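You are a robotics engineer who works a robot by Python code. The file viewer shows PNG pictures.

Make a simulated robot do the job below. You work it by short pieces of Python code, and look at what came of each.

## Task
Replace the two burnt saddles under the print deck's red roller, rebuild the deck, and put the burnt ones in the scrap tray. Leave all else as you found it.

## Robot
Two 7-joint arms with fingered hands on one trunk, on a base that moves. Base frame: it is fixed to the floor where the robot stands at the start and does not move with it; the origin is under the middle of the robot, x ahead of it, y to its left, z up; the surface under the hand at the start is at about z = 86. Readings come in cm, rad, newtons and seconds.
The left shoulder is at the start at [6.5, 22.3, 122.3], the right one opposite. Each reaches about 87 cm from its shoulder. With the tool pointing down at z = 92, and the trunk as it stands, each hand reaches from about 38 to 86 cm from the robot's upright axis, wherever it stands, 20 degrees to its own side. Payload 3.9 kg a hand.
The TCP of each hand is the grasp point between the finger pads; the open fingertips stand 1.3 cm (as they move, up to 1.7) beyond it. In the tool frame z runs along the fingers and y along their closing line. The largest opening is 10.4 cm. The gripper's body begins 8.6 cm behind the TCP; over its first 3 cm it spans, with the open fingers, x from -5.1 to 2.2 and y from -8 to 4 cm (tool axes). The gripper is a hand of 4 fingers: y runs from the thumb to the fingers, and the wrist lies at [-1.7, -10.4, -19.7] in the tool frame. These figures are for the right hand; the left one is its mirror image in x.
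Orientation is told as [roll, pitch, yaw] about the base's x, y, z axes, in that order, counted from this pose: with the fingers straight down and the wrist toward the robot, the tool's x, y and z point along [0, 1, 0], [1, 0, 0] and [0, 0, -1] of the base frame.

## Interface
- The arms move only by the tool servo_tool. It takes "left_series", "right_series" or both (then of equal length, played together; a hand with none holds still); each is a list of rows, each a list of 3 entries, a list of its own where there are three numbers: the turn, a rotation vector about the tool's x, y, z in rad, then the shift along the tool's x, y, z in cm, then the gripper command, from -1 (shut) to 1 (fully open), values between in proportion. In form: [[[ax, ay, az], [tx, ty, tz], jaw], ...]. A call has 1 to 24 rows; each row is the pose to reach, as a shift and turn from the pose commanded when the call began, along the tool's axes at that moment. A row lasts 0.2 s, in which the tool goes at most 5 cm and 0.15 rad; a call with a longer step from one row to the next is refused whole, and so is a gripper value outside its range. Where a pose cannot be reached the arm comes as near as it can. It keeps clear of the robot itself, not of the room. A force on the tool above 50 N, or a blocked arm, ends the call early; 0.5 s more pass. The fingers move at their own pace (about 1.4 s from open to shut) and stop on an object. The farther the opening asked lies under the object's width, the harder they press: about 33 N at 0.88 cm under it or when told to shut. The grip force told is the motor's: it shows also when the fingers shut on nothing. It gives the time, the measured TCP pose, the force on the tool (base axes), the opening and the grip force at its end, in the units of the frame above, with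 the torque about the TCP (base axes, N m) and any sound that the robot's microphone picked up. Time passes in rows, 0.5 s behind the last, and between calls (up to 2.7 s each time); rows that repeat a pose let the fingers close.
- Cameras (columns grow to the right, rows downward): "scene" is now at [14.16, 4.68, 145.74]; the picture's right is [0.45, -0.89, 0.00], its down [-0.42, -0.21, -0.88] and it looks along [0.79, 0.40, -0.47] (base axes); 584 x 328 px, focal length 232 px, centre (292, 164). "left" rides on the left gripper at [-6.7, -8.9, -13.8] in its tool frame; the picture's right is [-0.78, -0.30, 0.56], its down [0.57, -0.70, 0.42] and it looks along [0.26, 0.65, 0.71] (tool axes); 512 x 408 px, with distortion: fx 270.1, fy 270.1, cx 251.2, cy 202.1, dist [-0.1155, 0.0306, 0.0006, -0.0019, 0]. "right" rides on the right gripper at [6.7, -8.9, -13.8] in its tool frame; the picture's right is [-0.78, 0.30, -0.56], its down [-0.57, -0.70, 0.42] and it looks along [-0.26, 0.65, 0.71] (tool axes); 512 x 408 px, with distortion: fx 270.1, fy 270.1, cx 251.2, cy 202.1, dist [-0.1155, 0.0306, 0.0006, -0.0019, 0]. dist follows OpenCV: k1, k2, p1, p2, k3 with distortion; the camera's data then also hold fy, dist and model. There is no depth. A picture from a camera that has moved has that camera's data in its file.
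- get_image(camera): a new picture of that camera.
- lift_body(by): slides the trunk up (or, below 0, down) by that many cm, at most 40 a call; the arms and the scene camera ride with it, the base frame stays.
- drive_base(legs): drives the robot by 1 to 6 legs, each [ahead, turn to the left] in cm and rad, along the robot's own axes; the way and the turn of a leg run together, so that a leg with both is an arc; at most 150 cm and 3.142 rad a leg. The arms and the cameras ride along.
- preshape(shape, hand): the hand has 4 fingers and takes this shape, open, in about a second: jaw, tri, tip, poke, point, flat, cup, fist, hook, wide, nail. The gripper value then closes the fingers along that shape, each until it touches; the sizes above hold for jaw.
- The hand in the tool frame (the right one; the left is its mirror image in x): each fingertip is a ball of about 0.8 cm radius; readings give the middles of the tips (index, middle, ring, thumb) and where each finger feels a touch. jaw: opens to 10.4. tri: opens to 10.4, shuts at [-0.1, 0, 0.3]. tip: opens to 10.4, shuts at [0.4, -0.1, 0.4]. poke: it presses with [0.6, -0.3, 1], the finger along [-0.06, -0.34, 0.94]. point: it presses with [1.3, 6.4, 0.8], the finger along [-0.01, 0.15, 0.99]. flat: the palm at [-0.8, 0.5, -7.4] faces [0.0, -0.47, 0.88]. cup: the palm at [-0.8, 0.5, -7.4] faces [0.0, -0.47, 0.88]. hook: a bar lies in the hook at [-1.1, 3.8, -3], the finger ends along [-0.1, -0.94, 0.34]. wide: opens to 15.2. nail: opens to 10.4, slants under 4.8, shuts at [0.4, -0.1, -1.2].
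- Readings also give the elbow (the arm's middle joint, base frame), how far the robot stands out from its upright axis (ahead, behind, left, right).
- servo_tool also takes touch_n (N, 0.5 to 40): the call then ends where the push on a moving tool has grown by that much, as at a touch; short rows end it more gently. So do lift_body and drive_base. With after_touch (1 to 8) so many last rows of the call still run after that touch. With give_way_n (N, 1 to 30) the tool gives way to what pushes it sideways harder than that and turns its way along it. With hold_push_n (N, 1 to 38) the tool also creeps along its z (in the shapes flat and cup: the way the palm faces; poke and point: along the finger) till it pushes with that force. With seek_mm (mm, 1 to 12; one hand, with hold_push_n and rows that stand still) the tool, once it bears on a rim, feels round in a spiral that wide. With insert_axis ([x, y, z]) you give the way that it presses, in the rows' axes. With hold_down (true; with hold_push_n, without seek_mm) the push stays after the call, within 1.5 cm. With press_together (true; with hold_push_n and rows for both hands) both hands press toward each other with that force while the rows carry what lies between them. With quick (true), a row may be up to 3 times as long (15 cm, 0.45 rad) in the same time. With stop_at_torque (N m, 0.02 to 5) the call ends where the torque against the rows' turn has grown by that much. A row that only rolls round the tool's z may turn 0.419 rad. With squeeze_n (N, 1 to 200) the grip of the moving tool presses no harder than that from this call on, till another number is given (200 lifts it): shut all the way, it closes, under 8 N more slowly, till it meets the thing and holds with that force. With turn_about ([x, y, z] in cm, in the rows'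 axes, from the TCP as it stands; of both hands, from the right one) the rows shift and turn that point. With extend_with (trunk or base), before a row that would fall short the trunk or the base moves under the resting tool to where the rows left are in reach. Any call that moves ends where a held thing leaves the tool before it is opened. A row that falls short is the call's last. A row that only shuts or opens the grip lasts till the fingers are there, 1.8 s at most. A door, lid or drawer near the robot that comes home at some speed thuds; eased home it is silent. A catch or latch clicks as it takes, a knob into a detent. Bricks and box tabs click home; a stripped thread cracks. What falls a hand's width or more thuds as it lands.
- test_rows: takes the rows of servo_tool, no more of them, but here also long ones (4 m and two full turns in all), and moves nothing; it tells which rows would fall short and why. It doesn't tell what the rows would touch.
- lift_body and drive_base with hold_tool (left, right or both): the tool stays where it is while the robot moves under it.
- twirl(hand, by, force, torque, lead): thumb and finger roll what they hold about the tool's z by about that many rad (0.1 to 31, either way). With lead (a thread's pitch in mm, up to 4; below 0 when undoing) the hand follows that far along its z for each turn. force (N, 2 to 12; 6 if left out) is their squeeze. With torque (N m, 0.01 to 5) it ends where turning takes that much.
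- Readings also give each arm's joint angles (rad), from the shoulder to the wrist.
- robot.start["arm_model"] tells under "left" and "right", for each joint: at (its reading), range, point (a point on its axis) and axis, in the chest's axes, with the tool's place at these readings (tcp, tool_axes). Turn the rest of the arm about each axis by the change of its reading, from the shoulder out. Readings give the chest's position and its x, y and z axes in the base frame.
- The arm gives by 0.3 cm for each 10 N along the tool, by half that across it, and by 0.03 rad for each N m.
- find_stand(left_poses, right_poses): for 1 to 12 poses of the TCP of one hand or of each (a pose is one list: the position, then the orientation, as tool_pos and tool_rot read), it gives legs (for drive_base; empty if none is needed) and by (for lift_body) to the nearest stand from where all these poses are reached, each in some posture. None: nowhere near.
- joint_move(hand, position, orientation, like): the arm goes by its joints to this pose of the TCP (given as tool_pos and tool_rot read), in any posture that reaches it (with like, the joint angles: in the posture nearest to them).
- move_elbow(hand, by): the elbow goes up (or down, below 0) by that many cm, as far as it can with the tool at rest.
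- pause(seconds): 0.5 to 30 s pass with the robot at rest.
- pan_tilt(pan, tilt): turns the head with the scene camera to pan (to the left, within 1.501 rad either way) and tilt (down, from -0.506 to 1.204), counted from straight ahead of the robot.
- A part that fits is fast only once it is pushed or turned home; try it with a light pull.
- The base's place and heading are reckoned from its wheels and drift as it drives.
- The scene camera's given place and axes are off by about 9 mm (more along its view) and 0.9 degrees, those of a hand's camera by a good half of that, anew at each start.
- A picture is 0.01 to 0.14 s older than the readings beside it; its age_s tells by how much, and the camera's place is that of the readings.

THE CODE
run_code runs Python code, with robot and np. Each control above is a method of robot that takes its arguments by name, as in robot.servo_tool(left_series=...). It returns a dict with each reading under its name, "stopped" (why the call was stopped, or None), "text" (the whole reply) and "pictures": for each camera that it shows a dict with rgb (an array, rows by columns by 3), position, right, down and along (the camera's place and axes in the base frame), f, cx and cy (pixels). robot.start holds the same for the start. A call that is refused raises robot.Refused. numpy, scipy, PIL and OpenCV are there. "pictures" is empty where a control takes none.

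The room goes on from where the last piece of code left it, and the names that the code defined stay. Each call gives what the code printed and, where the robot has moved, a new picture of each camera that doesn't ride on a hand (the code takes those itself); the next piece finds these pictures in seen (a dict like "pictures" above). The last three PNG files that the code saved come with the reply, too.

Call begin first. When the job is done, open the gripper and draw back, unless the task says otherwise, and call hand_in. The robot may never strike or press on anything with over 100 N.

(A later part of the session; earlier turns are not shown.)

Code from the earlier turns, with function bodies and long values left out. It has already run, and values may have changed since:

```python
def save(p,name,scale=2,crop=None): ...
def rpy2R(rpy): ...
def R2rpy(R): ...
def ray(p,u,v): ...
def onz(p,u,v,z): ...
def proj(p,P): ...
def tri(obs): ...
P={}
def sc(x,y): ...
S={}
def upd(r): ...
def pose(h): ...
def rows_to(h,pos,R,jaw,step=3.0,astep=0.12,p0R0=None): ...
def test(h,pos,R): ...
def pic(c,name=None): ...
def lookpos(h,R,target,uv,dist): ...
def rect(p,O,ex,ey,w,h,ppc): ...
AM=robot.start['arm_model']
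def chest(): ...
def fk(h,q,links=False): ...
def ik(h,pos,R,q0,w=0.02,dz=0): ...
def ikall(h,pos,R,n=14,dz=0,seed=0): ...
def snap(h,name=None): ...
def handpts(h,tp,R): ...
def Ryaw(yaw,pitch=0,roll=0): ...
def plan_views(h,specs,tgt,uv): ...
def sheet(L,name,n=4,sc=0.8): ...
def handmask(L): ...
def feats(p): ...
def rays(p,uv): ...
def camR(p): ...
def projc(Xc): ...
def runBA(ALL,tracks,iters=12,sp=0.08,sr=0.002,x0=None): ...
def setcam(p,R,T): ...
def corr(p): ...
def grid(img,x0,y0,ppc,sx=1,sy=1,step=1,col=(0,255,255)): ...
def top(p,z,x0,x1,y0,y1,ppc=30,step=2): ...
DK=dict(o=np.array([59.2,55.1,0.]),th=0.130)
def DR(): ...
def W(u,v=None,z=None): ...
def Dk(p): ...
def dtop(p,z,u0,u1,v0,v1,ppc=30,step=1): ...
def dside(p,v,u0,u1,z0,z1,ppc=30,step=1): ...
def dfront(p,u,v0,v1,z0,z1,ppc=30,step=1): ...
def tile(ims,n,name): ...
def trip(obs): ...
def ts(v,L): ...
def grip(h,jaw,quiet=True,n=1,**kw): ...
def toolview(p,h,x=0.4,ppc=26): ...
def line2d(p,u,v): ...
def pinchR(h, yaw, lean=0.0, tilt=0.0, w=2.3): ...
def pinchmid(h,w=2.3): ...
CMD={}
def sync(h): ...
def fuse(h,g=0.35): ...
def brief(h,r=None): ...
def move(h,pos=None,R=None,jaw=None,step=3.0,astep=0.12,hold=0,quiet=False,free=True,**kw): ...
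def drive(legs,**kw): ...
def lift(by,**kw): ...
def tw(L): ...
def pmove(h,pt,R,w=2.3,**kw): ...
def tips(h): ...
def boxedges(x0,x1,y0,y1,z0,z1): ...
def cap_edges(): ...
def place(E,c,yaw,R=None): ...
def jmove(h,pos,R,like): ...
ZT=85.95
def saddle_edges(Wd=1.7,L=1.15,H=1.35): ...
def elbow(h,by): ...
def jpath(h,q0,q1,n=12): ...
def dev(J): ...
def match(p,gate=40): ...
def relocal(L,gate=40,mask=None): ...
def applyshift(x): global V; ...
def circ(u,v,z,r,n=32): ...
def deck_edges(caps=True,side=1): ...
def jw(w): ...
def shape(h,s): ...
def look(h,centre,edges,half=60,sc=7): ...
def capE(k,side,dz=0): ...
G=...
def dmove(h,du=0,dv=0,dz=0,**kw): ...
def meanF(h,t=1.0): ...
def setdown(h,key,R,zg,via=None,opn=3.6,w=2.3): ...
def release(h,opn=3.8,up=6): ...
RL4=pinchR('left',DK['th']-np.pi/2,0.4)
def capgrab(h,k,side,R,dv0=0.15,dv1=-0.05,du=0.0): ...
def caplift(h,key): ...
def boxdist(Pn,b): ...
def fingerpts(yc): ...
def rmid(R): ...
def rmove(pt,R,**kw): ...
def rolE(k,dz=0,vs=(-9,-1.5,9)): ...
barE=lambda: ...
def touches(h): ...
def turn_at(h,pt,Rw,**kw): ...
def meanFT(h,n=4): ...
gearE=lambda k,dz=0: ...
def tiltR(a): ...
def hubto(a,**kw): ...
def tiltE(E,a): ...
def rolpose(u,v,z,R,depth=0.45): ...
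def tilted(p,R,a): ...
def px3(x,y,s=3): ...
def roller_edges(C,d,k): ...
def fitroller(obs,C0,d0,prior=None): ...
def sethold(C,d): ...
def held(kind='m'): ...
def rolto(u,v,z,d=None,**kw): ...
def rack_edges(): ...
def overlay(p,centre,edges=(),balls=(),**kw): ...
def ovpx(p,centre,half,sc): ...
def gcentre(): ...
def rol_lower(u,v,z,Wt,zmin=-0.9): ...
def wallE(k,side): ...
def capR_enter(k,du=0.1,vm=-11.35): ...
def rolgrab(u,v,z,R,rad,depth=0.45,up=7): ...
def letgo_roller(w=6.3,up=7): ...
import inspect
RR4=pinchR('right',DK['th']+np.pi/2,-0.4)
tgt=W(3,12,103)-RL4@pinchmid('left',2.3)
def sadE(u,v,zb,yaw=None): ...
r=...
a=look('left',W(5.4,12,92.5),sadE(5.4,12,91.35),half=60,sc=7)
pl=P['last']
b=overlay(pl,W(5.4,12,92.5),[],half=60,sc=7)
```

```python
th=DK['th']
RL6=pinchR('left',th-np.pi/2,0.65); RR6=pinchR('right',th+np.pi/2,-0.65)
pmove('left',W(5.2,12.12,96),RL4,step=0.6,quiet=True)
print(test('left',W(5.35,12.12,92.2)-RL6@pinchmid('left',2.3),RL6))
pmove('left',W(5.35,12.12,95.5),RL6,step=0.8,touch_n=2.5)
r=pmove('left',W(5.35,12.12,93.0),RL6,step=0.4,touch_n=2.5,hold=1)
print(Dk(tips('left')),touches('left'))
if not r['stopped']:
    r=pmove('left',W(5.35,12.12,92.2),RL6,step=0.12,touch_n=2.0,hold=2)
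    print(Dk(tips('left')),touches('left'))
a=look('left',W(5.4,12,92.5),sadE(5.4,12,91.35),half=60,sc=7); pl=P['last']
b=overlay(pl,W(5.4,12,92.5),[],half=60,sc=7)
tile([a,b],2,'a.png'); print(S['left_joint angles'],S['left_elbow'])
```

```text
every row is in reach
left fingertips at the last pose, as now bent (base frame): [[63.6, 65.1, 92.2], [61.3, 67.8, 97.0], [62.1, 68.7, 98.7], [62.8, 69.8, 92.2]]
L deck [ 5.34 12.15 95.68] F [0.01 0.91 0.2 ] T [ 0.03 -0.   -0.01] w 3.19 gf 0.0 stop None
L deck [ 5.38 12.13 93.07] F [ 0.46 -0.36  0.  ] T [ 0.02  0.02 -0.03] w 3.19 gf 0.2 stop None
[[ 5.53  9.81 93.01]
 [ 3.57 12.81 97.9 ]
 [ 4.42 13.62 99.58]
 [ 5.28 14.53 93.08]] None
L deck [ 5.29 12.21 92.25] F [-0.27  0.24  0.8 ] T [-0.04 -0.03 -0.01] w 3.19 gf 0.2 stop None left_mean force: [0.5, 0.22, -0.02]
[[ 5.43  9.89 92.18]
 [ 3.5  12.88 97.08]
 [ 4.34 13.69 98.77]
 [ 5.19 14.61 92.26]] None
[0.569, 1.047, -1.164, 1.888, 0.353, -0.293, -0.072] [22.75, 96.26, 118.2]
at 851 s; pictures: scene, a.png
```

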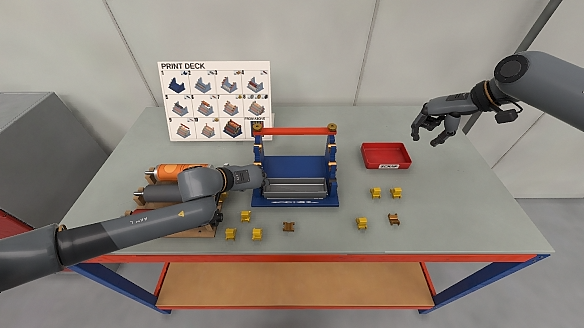

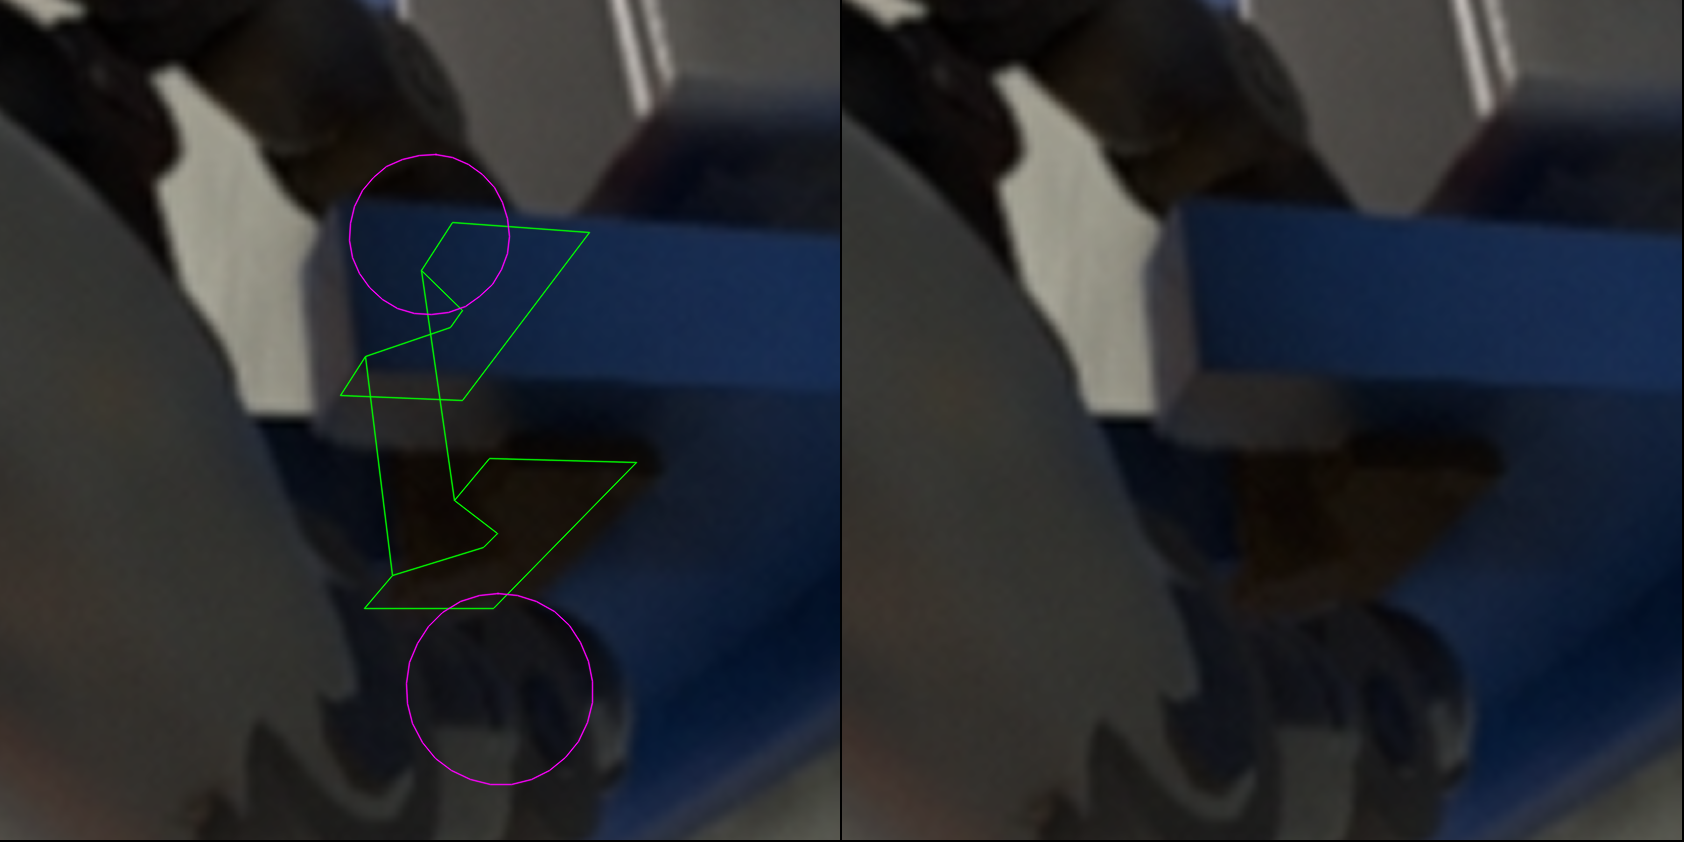

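```python
r=pmove('left',W(5.4,12.0,92.2),RL6,jaw=jw(2.7),step=0.1,hold=2)
r=pmove('left',W(5.4,12.0,91.9),RL6,step=0.06,touch_n=1.6,hold=2)
print(Dk(tips('left')),touches('left'))
print(meanFT('left',2))
```

```text
L deck [ 5.42 12.02 92.23] F [ 0.51  0.04 -0.7 ] T [ 0.    0.   -0.01] w 2.81 gf 0.0 stop None left_mean force: [0.38, -0.62, 0.38]
L deck [ 5.5  11.9  92.04] F [ 0.31 -0.74  0.  ] T [-0.04 -0.01 -0.01] w 2.81 gf 0.1 stop stopped in row 7 (left hand): the force on the tool changed by as much as was asked; the commanded pose now lies on the row's line, as far along as the tool got stopped in row 7 (left hand): the force on the tool changed by as much as was asked; the commanded pose now lies on the row's line, as far along as the tool got left_touch: [[-1.28, 2.08, 1.33], -, -, -]
[[ 5.53  9.9  92.05]
 [ 3.62 12.61 96.86]
 [ 4.54 13.39 98.55]
 [ 5.44 14.34 92.05]] [[5.83, 9.69, 91.04], None, None, None]
(array([-0.34, -0.06,  0.71]), array([ 1.4, -1.2,  1. ]))
at 856 s; pictures: scene
```

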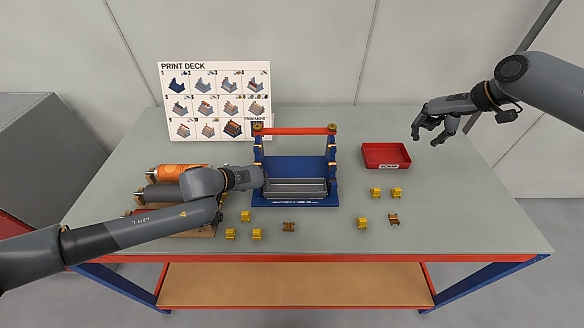

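```python
dmove('left',dz=0.1,step=0.1,free=False,quiet=True,hold=1)
grip('left',-1,squeeze_n=8,n=6); brief('left'); print(Dk(tips('left'))[[0,3]],touches('left'))
print(meanFT('left',2))
a=look('left',W(5.4,12,92.5),sadE(5.4,12,91.35),half=60,sc=7); pl=P['last']
b=overlay(pl,W(5.4,12,92.5),[],half=60,sc=7)
tile([a,np.clip(b*2.0,0,255).astype(np.uint8)],2,'a.png')
```

```text
L deck [ 5.31 11.86 92.22] F [ 0.1  -2.43  3.3 ] T [-0.02  0.01  0.07] w 1.79 gf 5.2 stop None left_mean force: [0.0, -1.12, 0.73] left_touch: [[-0.79, 1.07, 0.5], -, -, [0.03, -1.23, 0.81]]
[[ 5.31 10.21 92.14]
 [ 5.2  13.49 92.39]] [[5.33, 10.74, 92.03], None, None, [5.74, 13.16, 91.96]]
(array([-0.93, -2.16,  2.36]), array([ 2.5, -0.3,  8. ]))
at 860 s; pictures: scene, a.png
```

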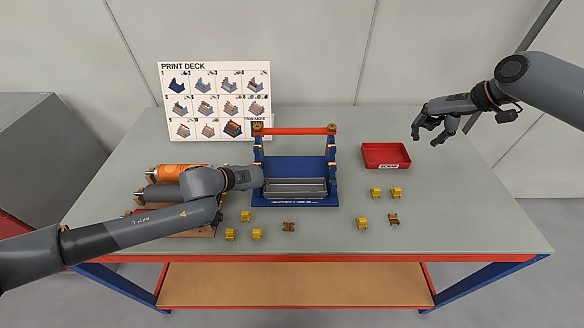

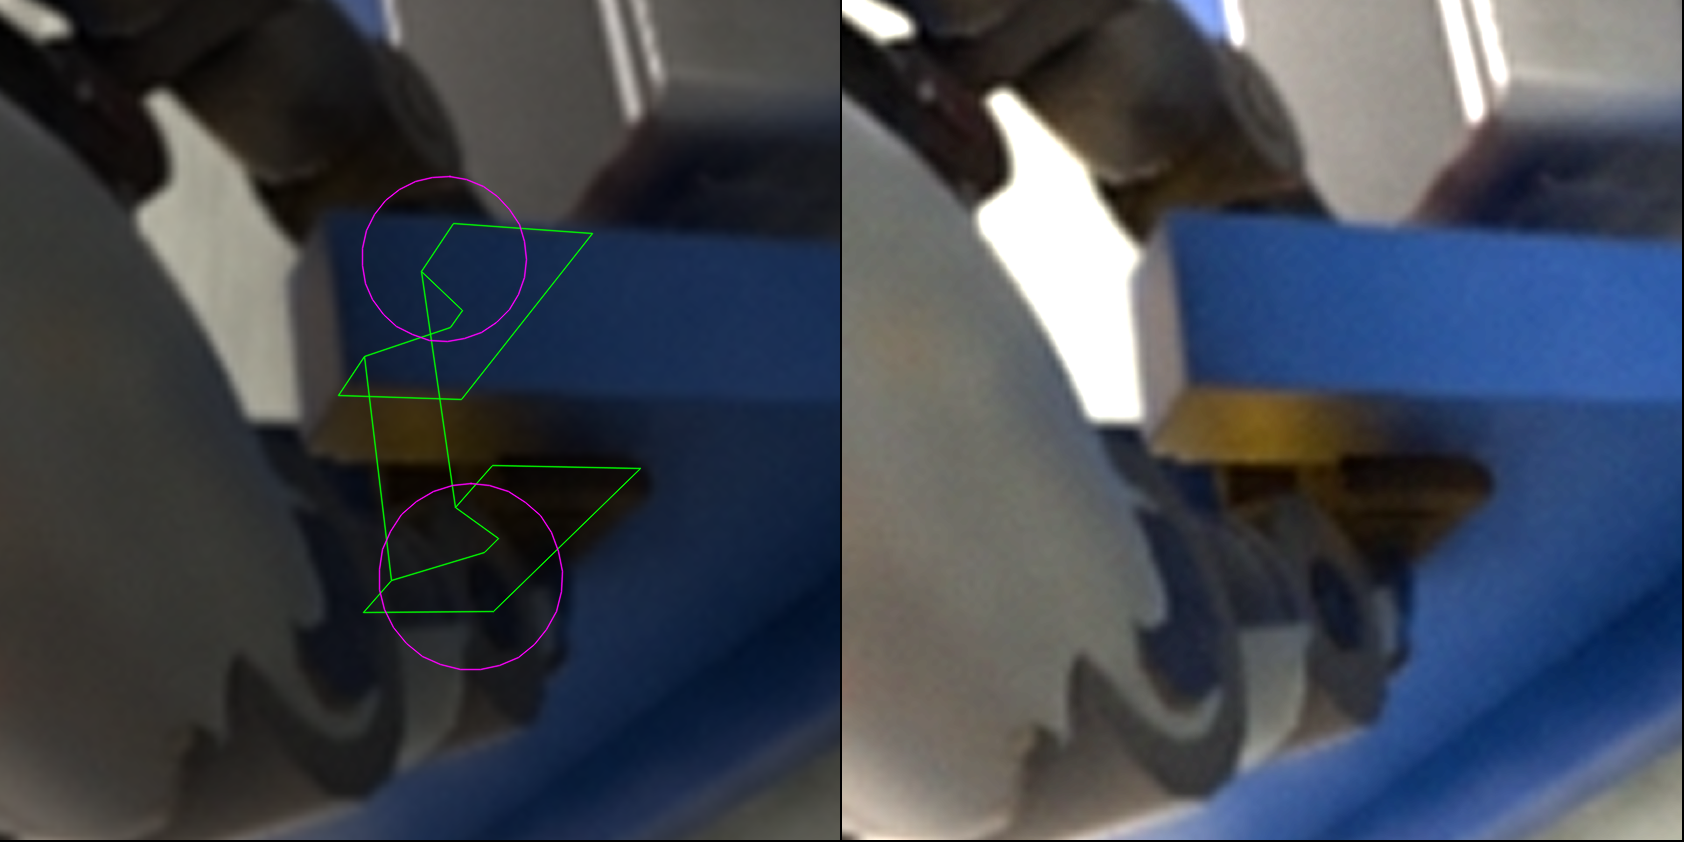

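```python
grip('left',jw(2.75),n=4); 
r=pmove('left',W(4.4,12.02,92.25),RL6,step=0.2,hold=2,touch_n=2.5)
r=pmove('left',W(4.4,11.95,92.14),RL6,step=0.05,hold=2,jaw=jw(2.5),touch_n=2.0); print(Dk(tips('left'))[[0,3]],touches('left'))
grip('left',-1,squeeze_n=8,n=6); brief('left'); print(Dk(tips('left'))[[0,3]],touches('left'))
print(meanFT('left',2))
a=look('left',W(5.4,12,92.5),sadE(5.4,12,91.35),half=60,sc=7); pl=P['last']
b=overlay(pl,W(5.4,12,92.5),[],half=60,sc=7)
tile([a,np.clip(b*2.0,0,255).astype(np.uint8)],2,'a.png')
```

```text
L deck [ 4.36 12.19 92.12] F [-1.25 -0.35  0.2 ] T [0.01 0.03 0.  ] w 2.53 gf 0.1 stop None left_mean force: [0.28, -0.06, -0.16]
L deck [ 4.27 11.9  92.01] F [ 0.16  0.48 -0.3 ] T [0.   0.02 0.01] w 2.25 gf 0.1 stop None left_mean force: [0.05, 0.28, -0.02]
[[ 4.48 10.   91.93]
 [ 4.3  14.02 92.04]] None
L deck [ 4.28 11.89 92.01] F [-0.19 -2.29 -1.3 ] T [-0.03  0.    0.06] w 1.69 gf 8.2 stop None left_mean force: [0.28, -1.07, -0.07] left_touch: [[-0.68, 1.2, 0.43], -, -, [-0.1, -1.1, 0.27]]
[[ 4.36 10.14 91.94]
 [ 4.39 13.77 92.09]] [[4.37, 10.67, 91.96], None, None, [4.31, 13.04, 92.12]]
(array([ 0.08, -1.76, -0.02]), array([-4.8, -1.9, -0.5]))
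at 869 s; pictures: scene, a.png
```

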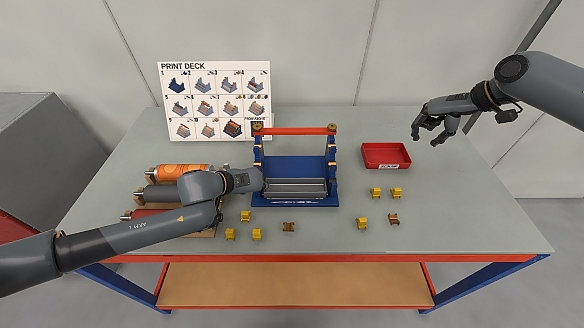

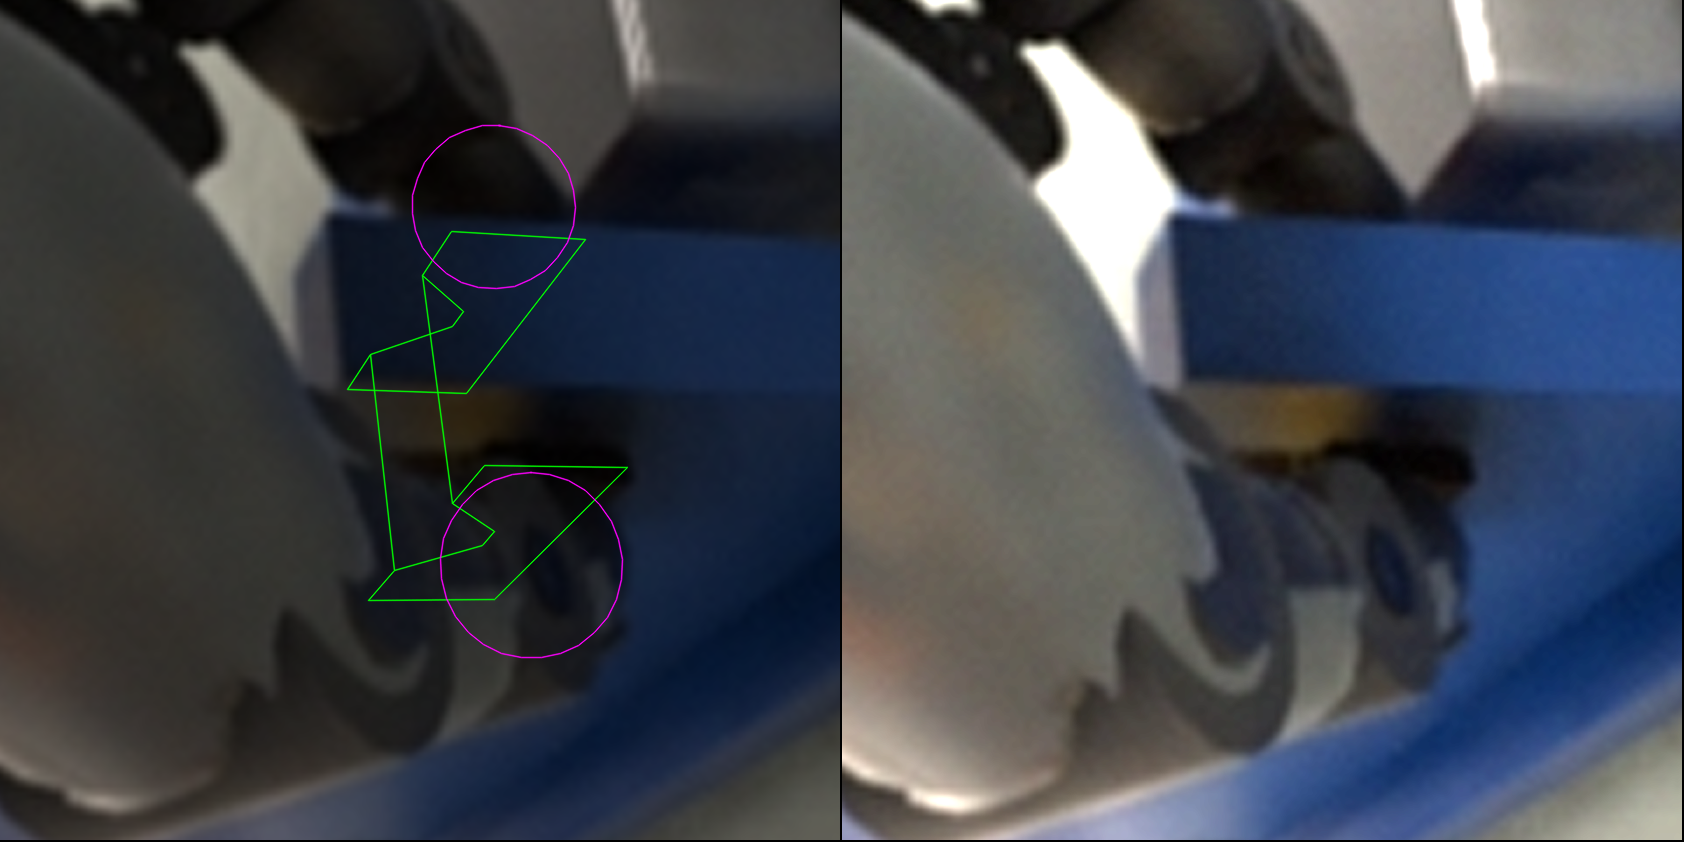

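```python
dmove('left',dv=-0.04,step=0.1,free=False,quiet=True)
G[('sad',1)]=(CMD['left'][0].copy(),CMD['left'][1].copy())
def heard(r): return [l for l in r['text'].split('\n') if 'heard' in l or 'sound' in l]
for i in range(4):
    r=dmove('left',dz=0.2,step=0.1,touch_n=5,hold=2,free=False,quiet=True)
    print(Dk(tips('left'))[[0,3]].mean(0),np.array(r['left_mean force'])@DR() if 'left_mean force' in r else None,r['left_grip_width'],r['left_grip_force'],r['stopped'],heard(r))
    if r['stopped']: break
a=look('left',W(5.4,12,92.5),sadE(5.4,12,91.35+0.8),half=60,sc=7); pl=P['last']
b=overlay(pl,W(5.4,12,92.5),[],half=60,sc=7)
tile([a,np.clip(b*2.0,0,255).astype(np.uint8)],2,'a.png')
```

```text
[ 4.3  12.05 92.35] [-0.32 -0.28 -0.63] 1.59 7.9 None []
[ 4.43 12.09 92.55] [ 0.48 -0.71 -0.98] 1.6 8.4 None []
[ 4.46 11.99 92.55] [ 0.81 -0.5  -1.43] 1.6 7.9 None []
[ 4.33 12.08 92.79] [-0.29 -0.13 -1.37] 1.62 7.9 None []
at 875 s; pictures: scene, a.png
```

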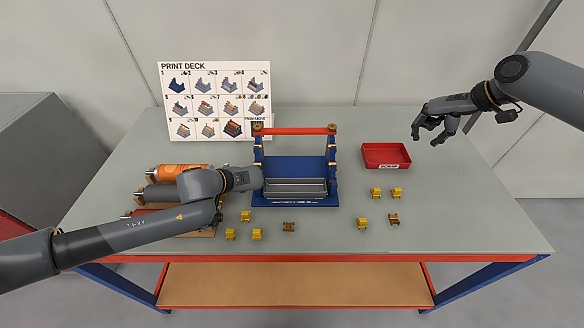

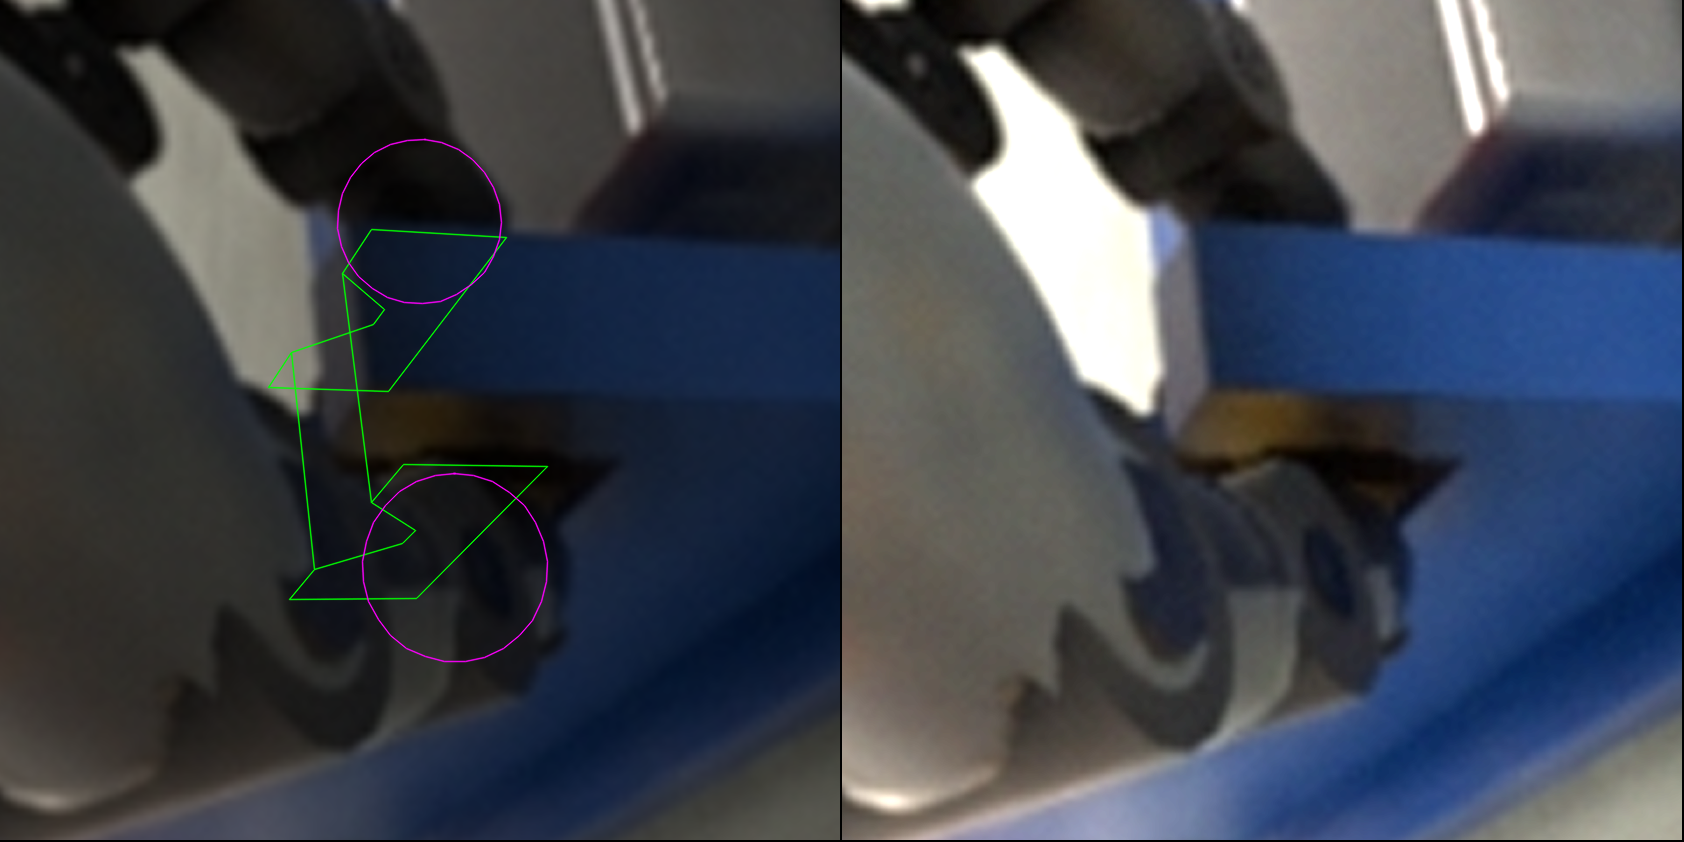

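```python
r=dmove('left',dz=2.6,step=0.25,touch_n=3.5,hold=2,free=False)
if not r['stopped']:
    r=dmove('left',du=-0.5,dz=1.5,step=0.5,touch_n=3.5,hold=2,free=False)
pm=Dk(tips('left')[[0,3]].mean(0)); print(pm)
a=look('left',W(*pm),sadE(pm[0]+1.05,pm[1],pm[2]-0.75),half=60,sc=7); pl=P['last']
b=overlay(pl,W(*pm),[],half=60,sc=7)
tile([a,np.clip(b*2.0,0,255).astype(np.uint8)],2,'a.png')
```

```text
L deck [ 4.44 11.97 95.56] F [-0.33  0.55  0.3 ] T [-0.03  0.02  0.01] w 1.65 gf 7.9 stop None left_mean force: [0.03, 0.11, -0.6] left_touch: [[-0.72, 1.12, 0.59], -, -, [-0.16, -1.24, 0.27]]
L deck [ 3.86 11.81 96.98] F [ 0.13  0.99 -0.9 ] T [-0.01  0.03  0.  ] w 1.65 gf 8.4 stop None left_mean force: [-0.08, -0.03, -0.93] left_touch: [[-0.69, 1.13, 0.54], -, -, [-0.21, -1.16, 0.4]]
[ 3.95 11.94 96.95]
at 880 s; pictures: scene, a.png
```

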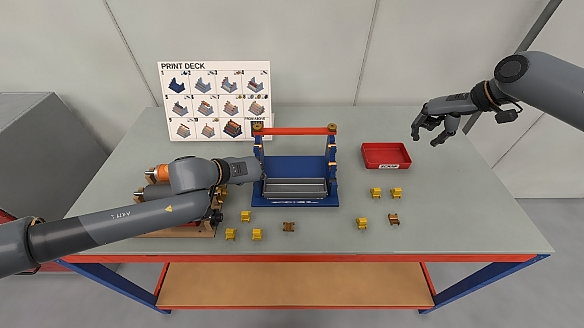

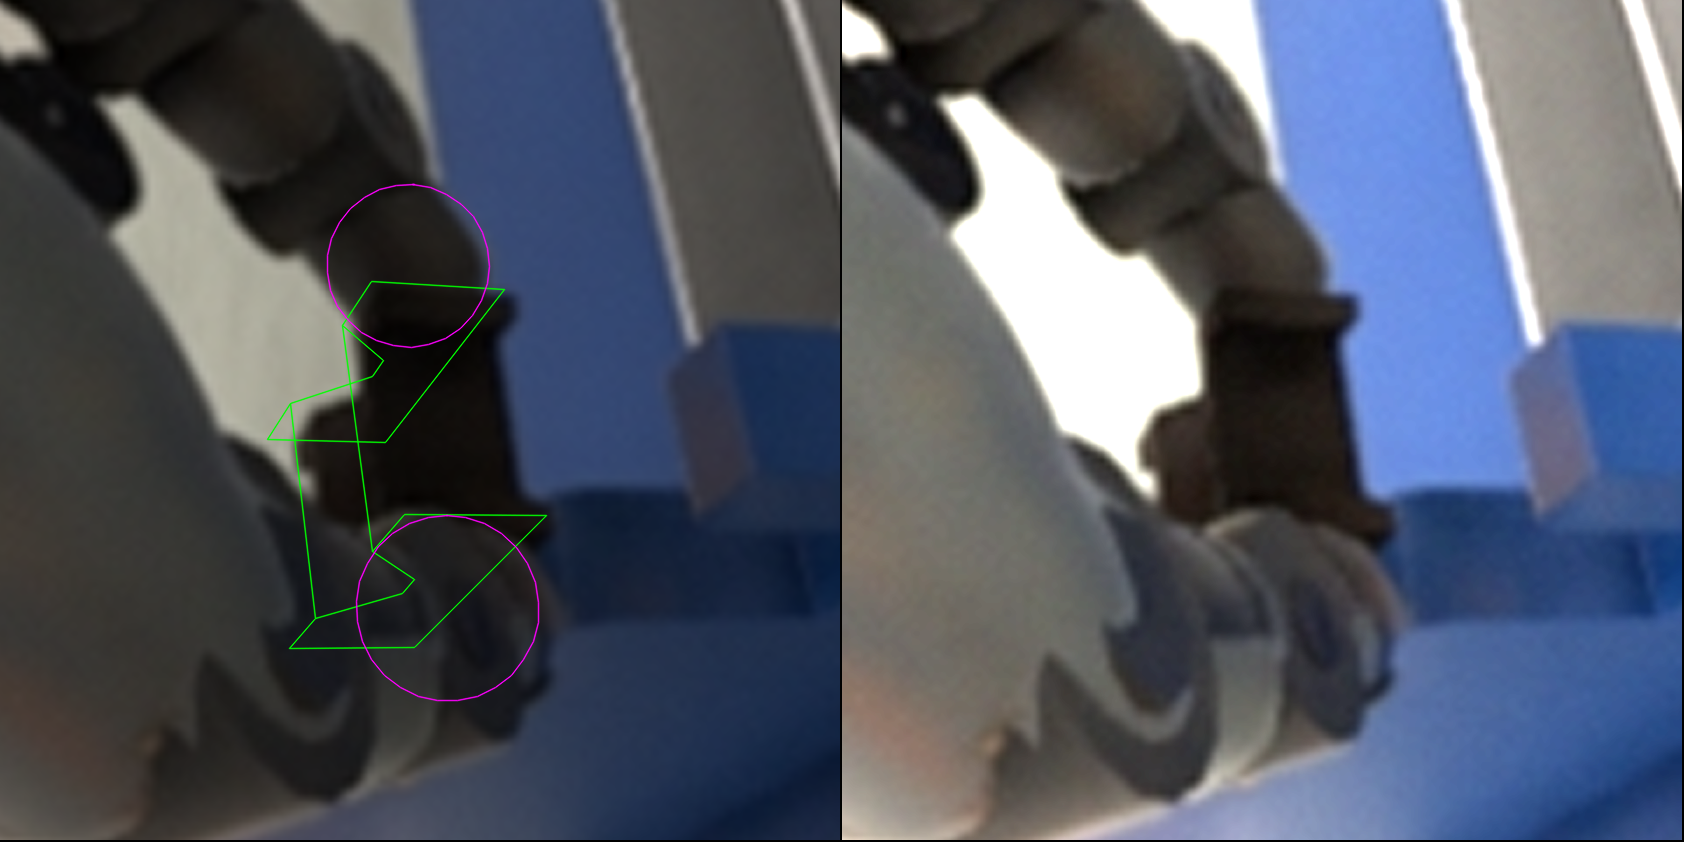

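```python
pmove('left',W(-3,11,98.5),RL6,step=1.5,quiet=True)
print(test('left',W(-8,-7,86.9)-RL6@pinchmid('left',2.3),RL6))
pmove('left',W(-8,-7,97),RL6,step=2,quiet=True)
pmove('left',W(-8,-7,88.3),RL6,step=1.2,touch_n=3,hold=1)
r=pmove('left',W(-8,-7,86.5),RL6,step=0.1,touch_n=2.0,free=False)
print(Dk(tips('left'))[[0,3]],touches('left'))
pm=Dk(tips('left')[[0,3]].mean(0)); print(pm)
a=look('left',W(*pm),sadE(pm[0]+1.05,pm[1],ZT),half=60,sc=7); pl=P['last']
b=overlay(pl,W(*pm),[],half=60,sc=7)
tile([a,np.clip(b*1.5,0,255).astype(np.uint8)],2,'a.png')
```

```text
every row is in reach
left fingertips at the last pose, as now bent (base frame): [[52.5, 45.2, 86.7], [49.7, 47.0, 92.6], [50.6, 47.9, 94.2], [52.0, 48.6, 86.9]]
L deck [-8.   -7.01 88.22] F [ 0.56 -0.37 -0.7 ] T [ 0.01  0.01 -0.05] w 1.65 gf 7.9 stop None left_touch: [[-0.72, 1.08, 0.43], -, -, [-0.13, -1.21, 0.3]]
L deck [-7.97 -6.94 87.07] F [ 0.04 -0.51  0.8 ] T [-0.01  0.    0.  ] w 1.66 gf 8.0 stop stopped in row 16 (left hand): the force on the tool changed by as much as was asked; the commanded pose now lies on the row's line, as far along as the tool got stopped in row 16 (left hand): the force on the tool changed by as much as was asked; the commanded pose now lies on the row's line, as far along as the tool got left_touch: [[-0.75, 1.18, 0.56], -, -, [-0.06, -1.24, 0.31]]
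[[-7.8  -8.59 86.94]
 [-7.95 -5.03 87.15]] [[-7.86, -8.16, 86.87], None, None, [-7.91, -5.65, 87.15]]
[-7.87 -6.81 87.04]
at 892 s; pictures: scene, a.png
```

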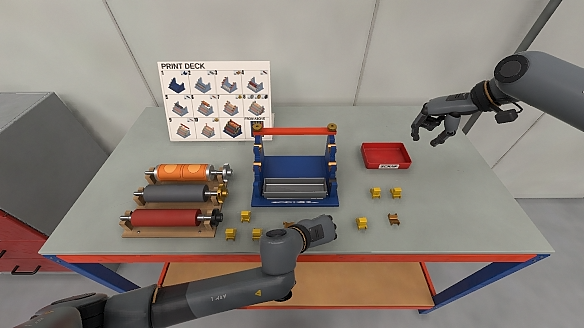

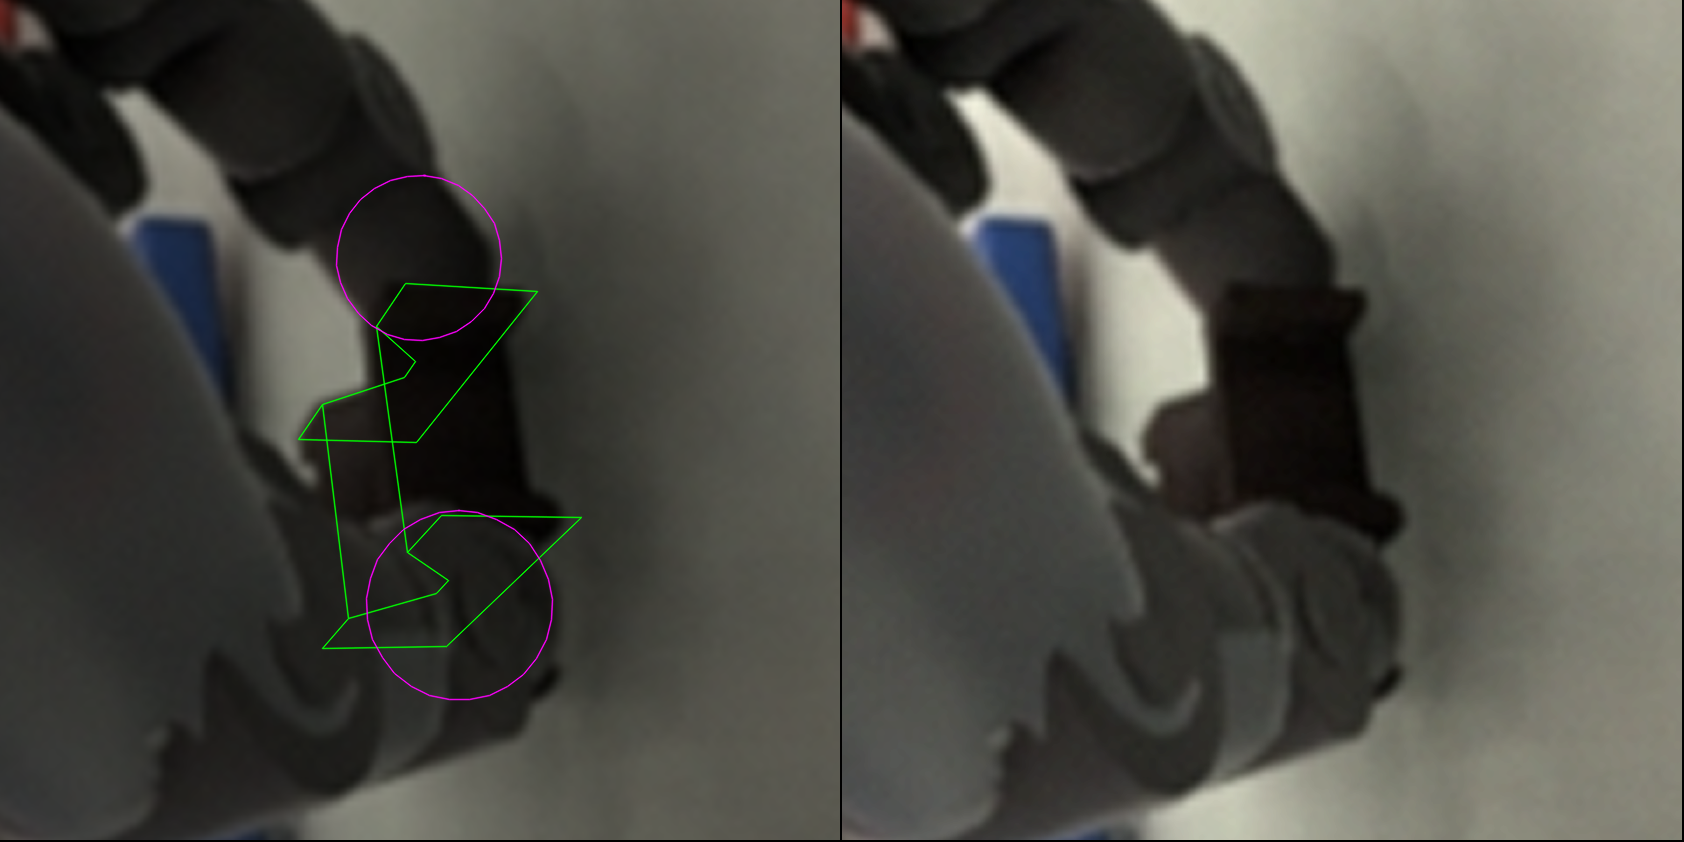

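```python
r=dmove('left',dz=-0.3,step=0.05,touch_n=2.5,free=False); print(Dk(tips('left'))[[0,3]],touches('left'))
dmove('left',dz=0.08,step=0.1,free=False,quiet=True)
grip('left',jw(3.0),n=4); brief('left'); print(Dk(tips('left'))[[0,3]],touches('left'))
pm=Dk(tips('left')[[0,3]].mean(0)); print(pm)
a=look('left',W(*pm),sadE(-6.9,-6.9,ZT),half=60,sc=7); pl=P['last']
dmove('left',dz=4,step=0.8,quiet=True)
b=look('left',W(-7,-7,86.5),sadE(-6.9,-6.9,ZT),half=60,sc=7); pl=P['last']
tile([np.clip(a*1.5,0,255).astype(np.uint8),np.clip(b*1.5,0,255).astype(np.uint8)],2,'a.png')
```

```text
L deck [-8.25 -6.9  87.05] F [0.01 0.1  0.8 ] T [-0.02 -0.02 -0.01] w 1.68 gf 8.4 stop stopped in row 6 (left hand): the force on the tool changed by as much as was asked; the commanded pose now lies on the row's line, as far along as the tool got stopped in row 6 (left hand): the force on the tool changed by as much as was asked; the commanded pose now lies on the row's line, as far along as the tool got left_touch: [[-0.85, 1.18, 0.55], -, -, [-0.12, -1.25, 0.24]]
[[-8.08 -8.55 86.92]
 [-8.3  -5.   87.04]] [[-8.23, -8.14, 86.8], None, None, [-8.28, -5.61, 87.15]]
L deck [-8.22 -6.91 87.08] F [-0.42 -0.95  0.8 ] T [ 0.01  0.01 -0.01] w 2.92 gf 0.1 stop None left_mean force: [0.14, 0.26, -0.07] left_touch: [-, -, -, [-0.37, -2.82, 1.28]]
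[[-8.15 -9.04 87.02]
 [-8.33 -4.52 87.11]] [None, None, None, [-8.1, -4.14, 86.01]]
[-8.24 -6.78 87.06]
at 898 s; pictures: scene, a.png
```

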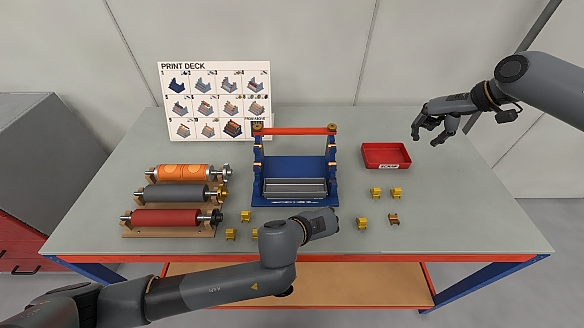

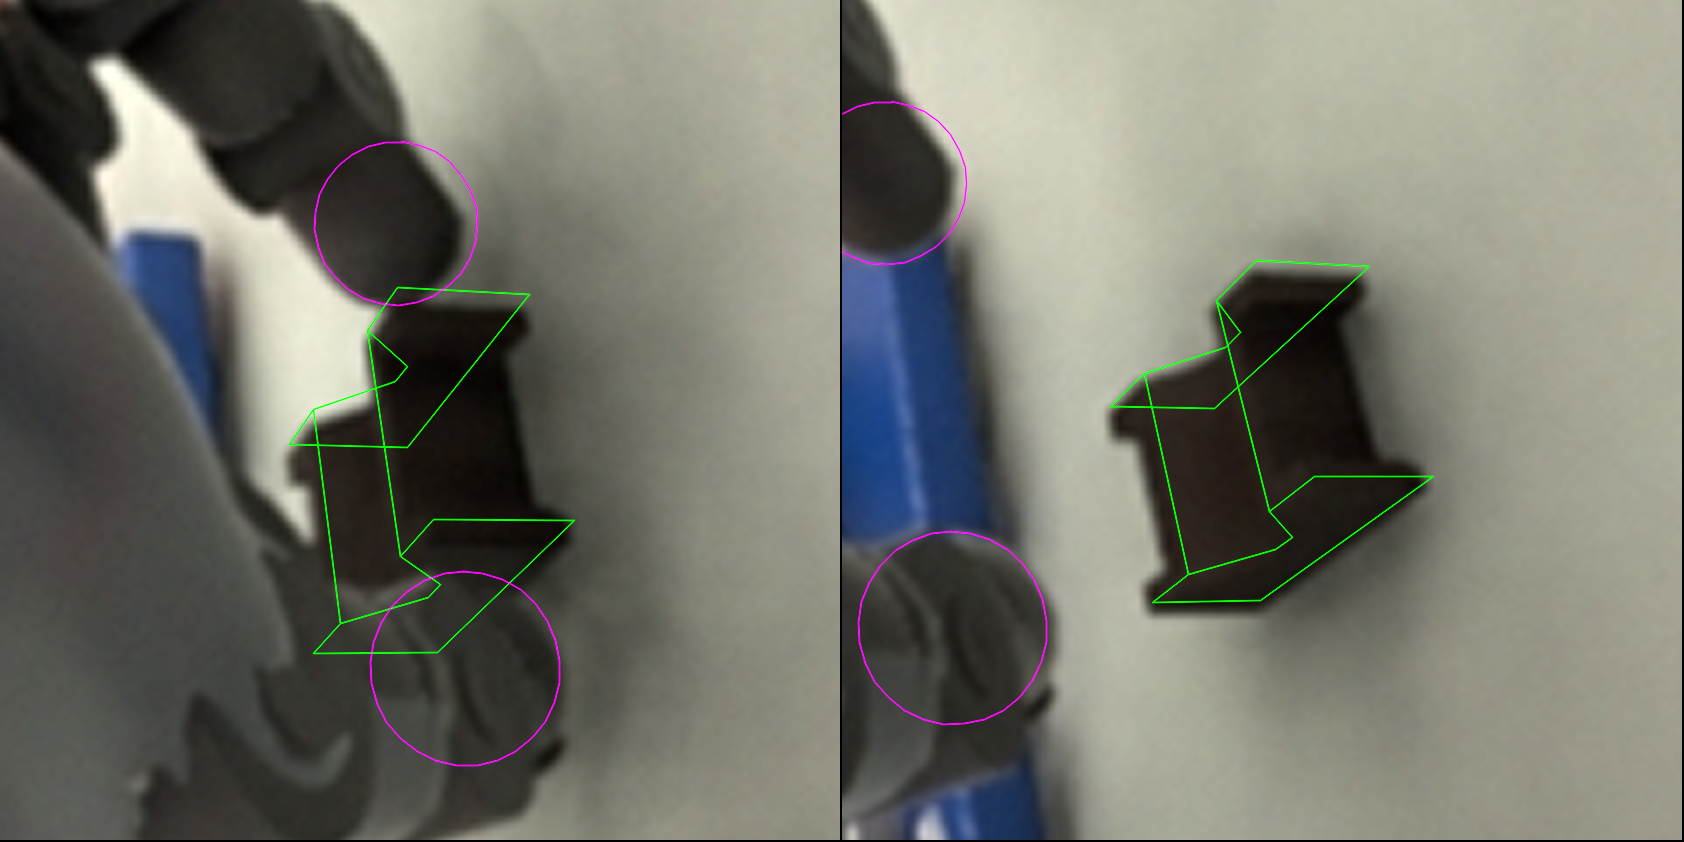

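```python
BURNT={1:(-6.9,-6.75)}
pmove('left',W(-8,-5,97),RL6,step=2,quiet=True)
pmove('left',W(-6,14,102),RL6,step=3,quiet=True)
tgt=W(4.4,-12,92.2)-RR6@pinchmid('right',2.3)
print(S['right_joint angles'])
for q,m,e in ikall('right',tgt,RR6): print(q.round(2),round(m,2),e.round(1))
print(test('right',W(0,-16,104)-RR6@pinchmid('right',2.3),RR6))
print(np.array(AM['right']['range']).round(2))
```

```text
[0.702, 1.496, -0.658, 1.724, 1.913, -1.012, -0.569]
[ 0.27  0.89 -0.6   1.65 -1.76  0.48  1.77] 0.86 [ 29.2   8.5 112.8]
[ 0.4   1.02 -0.81  1.65 -1.65  0.34  1.82] 0.86 [ 31.7   7.1 116.4]
[ 0.72  1.17 -1.28  1.67 -1.28  0.08  1.69] 0.84 [ 35.7   6.7 122.8]
[ 0.57  1.14 -1.21  1.9   0.21 -0.21  0.1 ] 0.61 [ 33.5   6.1 120.1]
[ 1.26  1.17 -1.87  1.67 -1.72 -0.14  2.46] 0.55 [ 41.1   9.9 131.2]
[ 0.09  0.64 -0.48  1.97  0.78 -0.73 -0.98] 0.55 [ 24.5  12.8 107. ]
[ 1.18  1.2  -1.64  1.79 -2.73  0.09 -2.85] 0.13 [ 40.3   9.1 130.5]
every row is in reach
right fingertips at the last pose, as now bent (base frame): [[61.1, 41.0, 104.0], [59.5, 38.1, 108.8], [60.5, 37.4, 110.5], [61.4, 36.7, 104.1]]
[[-1.15  2.97]
 [-0.4   2.57]
 [-2.57  2.57]
 [ 0.03  2.51]
 [-2.86  2.86]
 [-2.01  2.01]
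 [-3.    3.  ]]
at 901 s; pictures: scene
```

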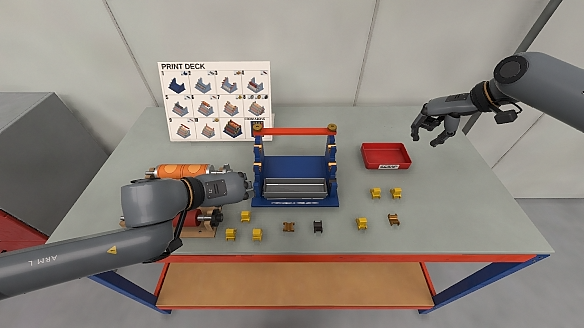

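```python
sync('right')
pmove('right',W(0,-26,106),RR6,step=2.5,jaw=jw(3.0))
print(S['right_joint angles'],S['right_elbow'])
pmove('right',W(2.5,-12.1,100),RR6,step=2,touch_n=4)
pmove('right',W(4.2,-12.1,96.5),RR6,step=1,touch_n=3,hold=1)
print(S['right_joint angles'],S['right_elbow'])
a=look('right',W(5.4,-12,92.5),sadE(5.4,-12,91.3),half=60,sc=7); pl=P['last']
b=overlay(pl,W(5.4,-12,92.5),[],half=60,sc=7)
tile([a,np.clip(b*1.8,0,255).astype(np.uint8)],2,'a.png'); save(pl,'r.png',2)
```

```text
R deck [  0.05 -26.04 106.12] F [-0.16 -0.48 -0.4 ] T [ 0.03 -0.   -0.01] w 2.92 gf 0.0 stop None
[0.25, 1.822, -0.56, 2.281, 1.927, -0.206, -1.201] [24.48, 0.61, 137.25]
R deck [  2.55 -12.1   99.96] F [ 0.17 -0.22  0.3 ] T [ 0.01 -0.02 -0.02] w 2.92 gf 0.2 stop None
R deck [  3.96 -12.02  96.64] F [-0.1  -0.79 -0.2 ] T [-0.01 -0.02 -0.02] w 2.92 gf 0.1 stop None
[0.333, 1.063, -0.808, 2.075, 0.686, -0.482, -0.475] [30.34, 5.93, 116.71]
at 912 s; pictures: scene, a.png, r.png
```

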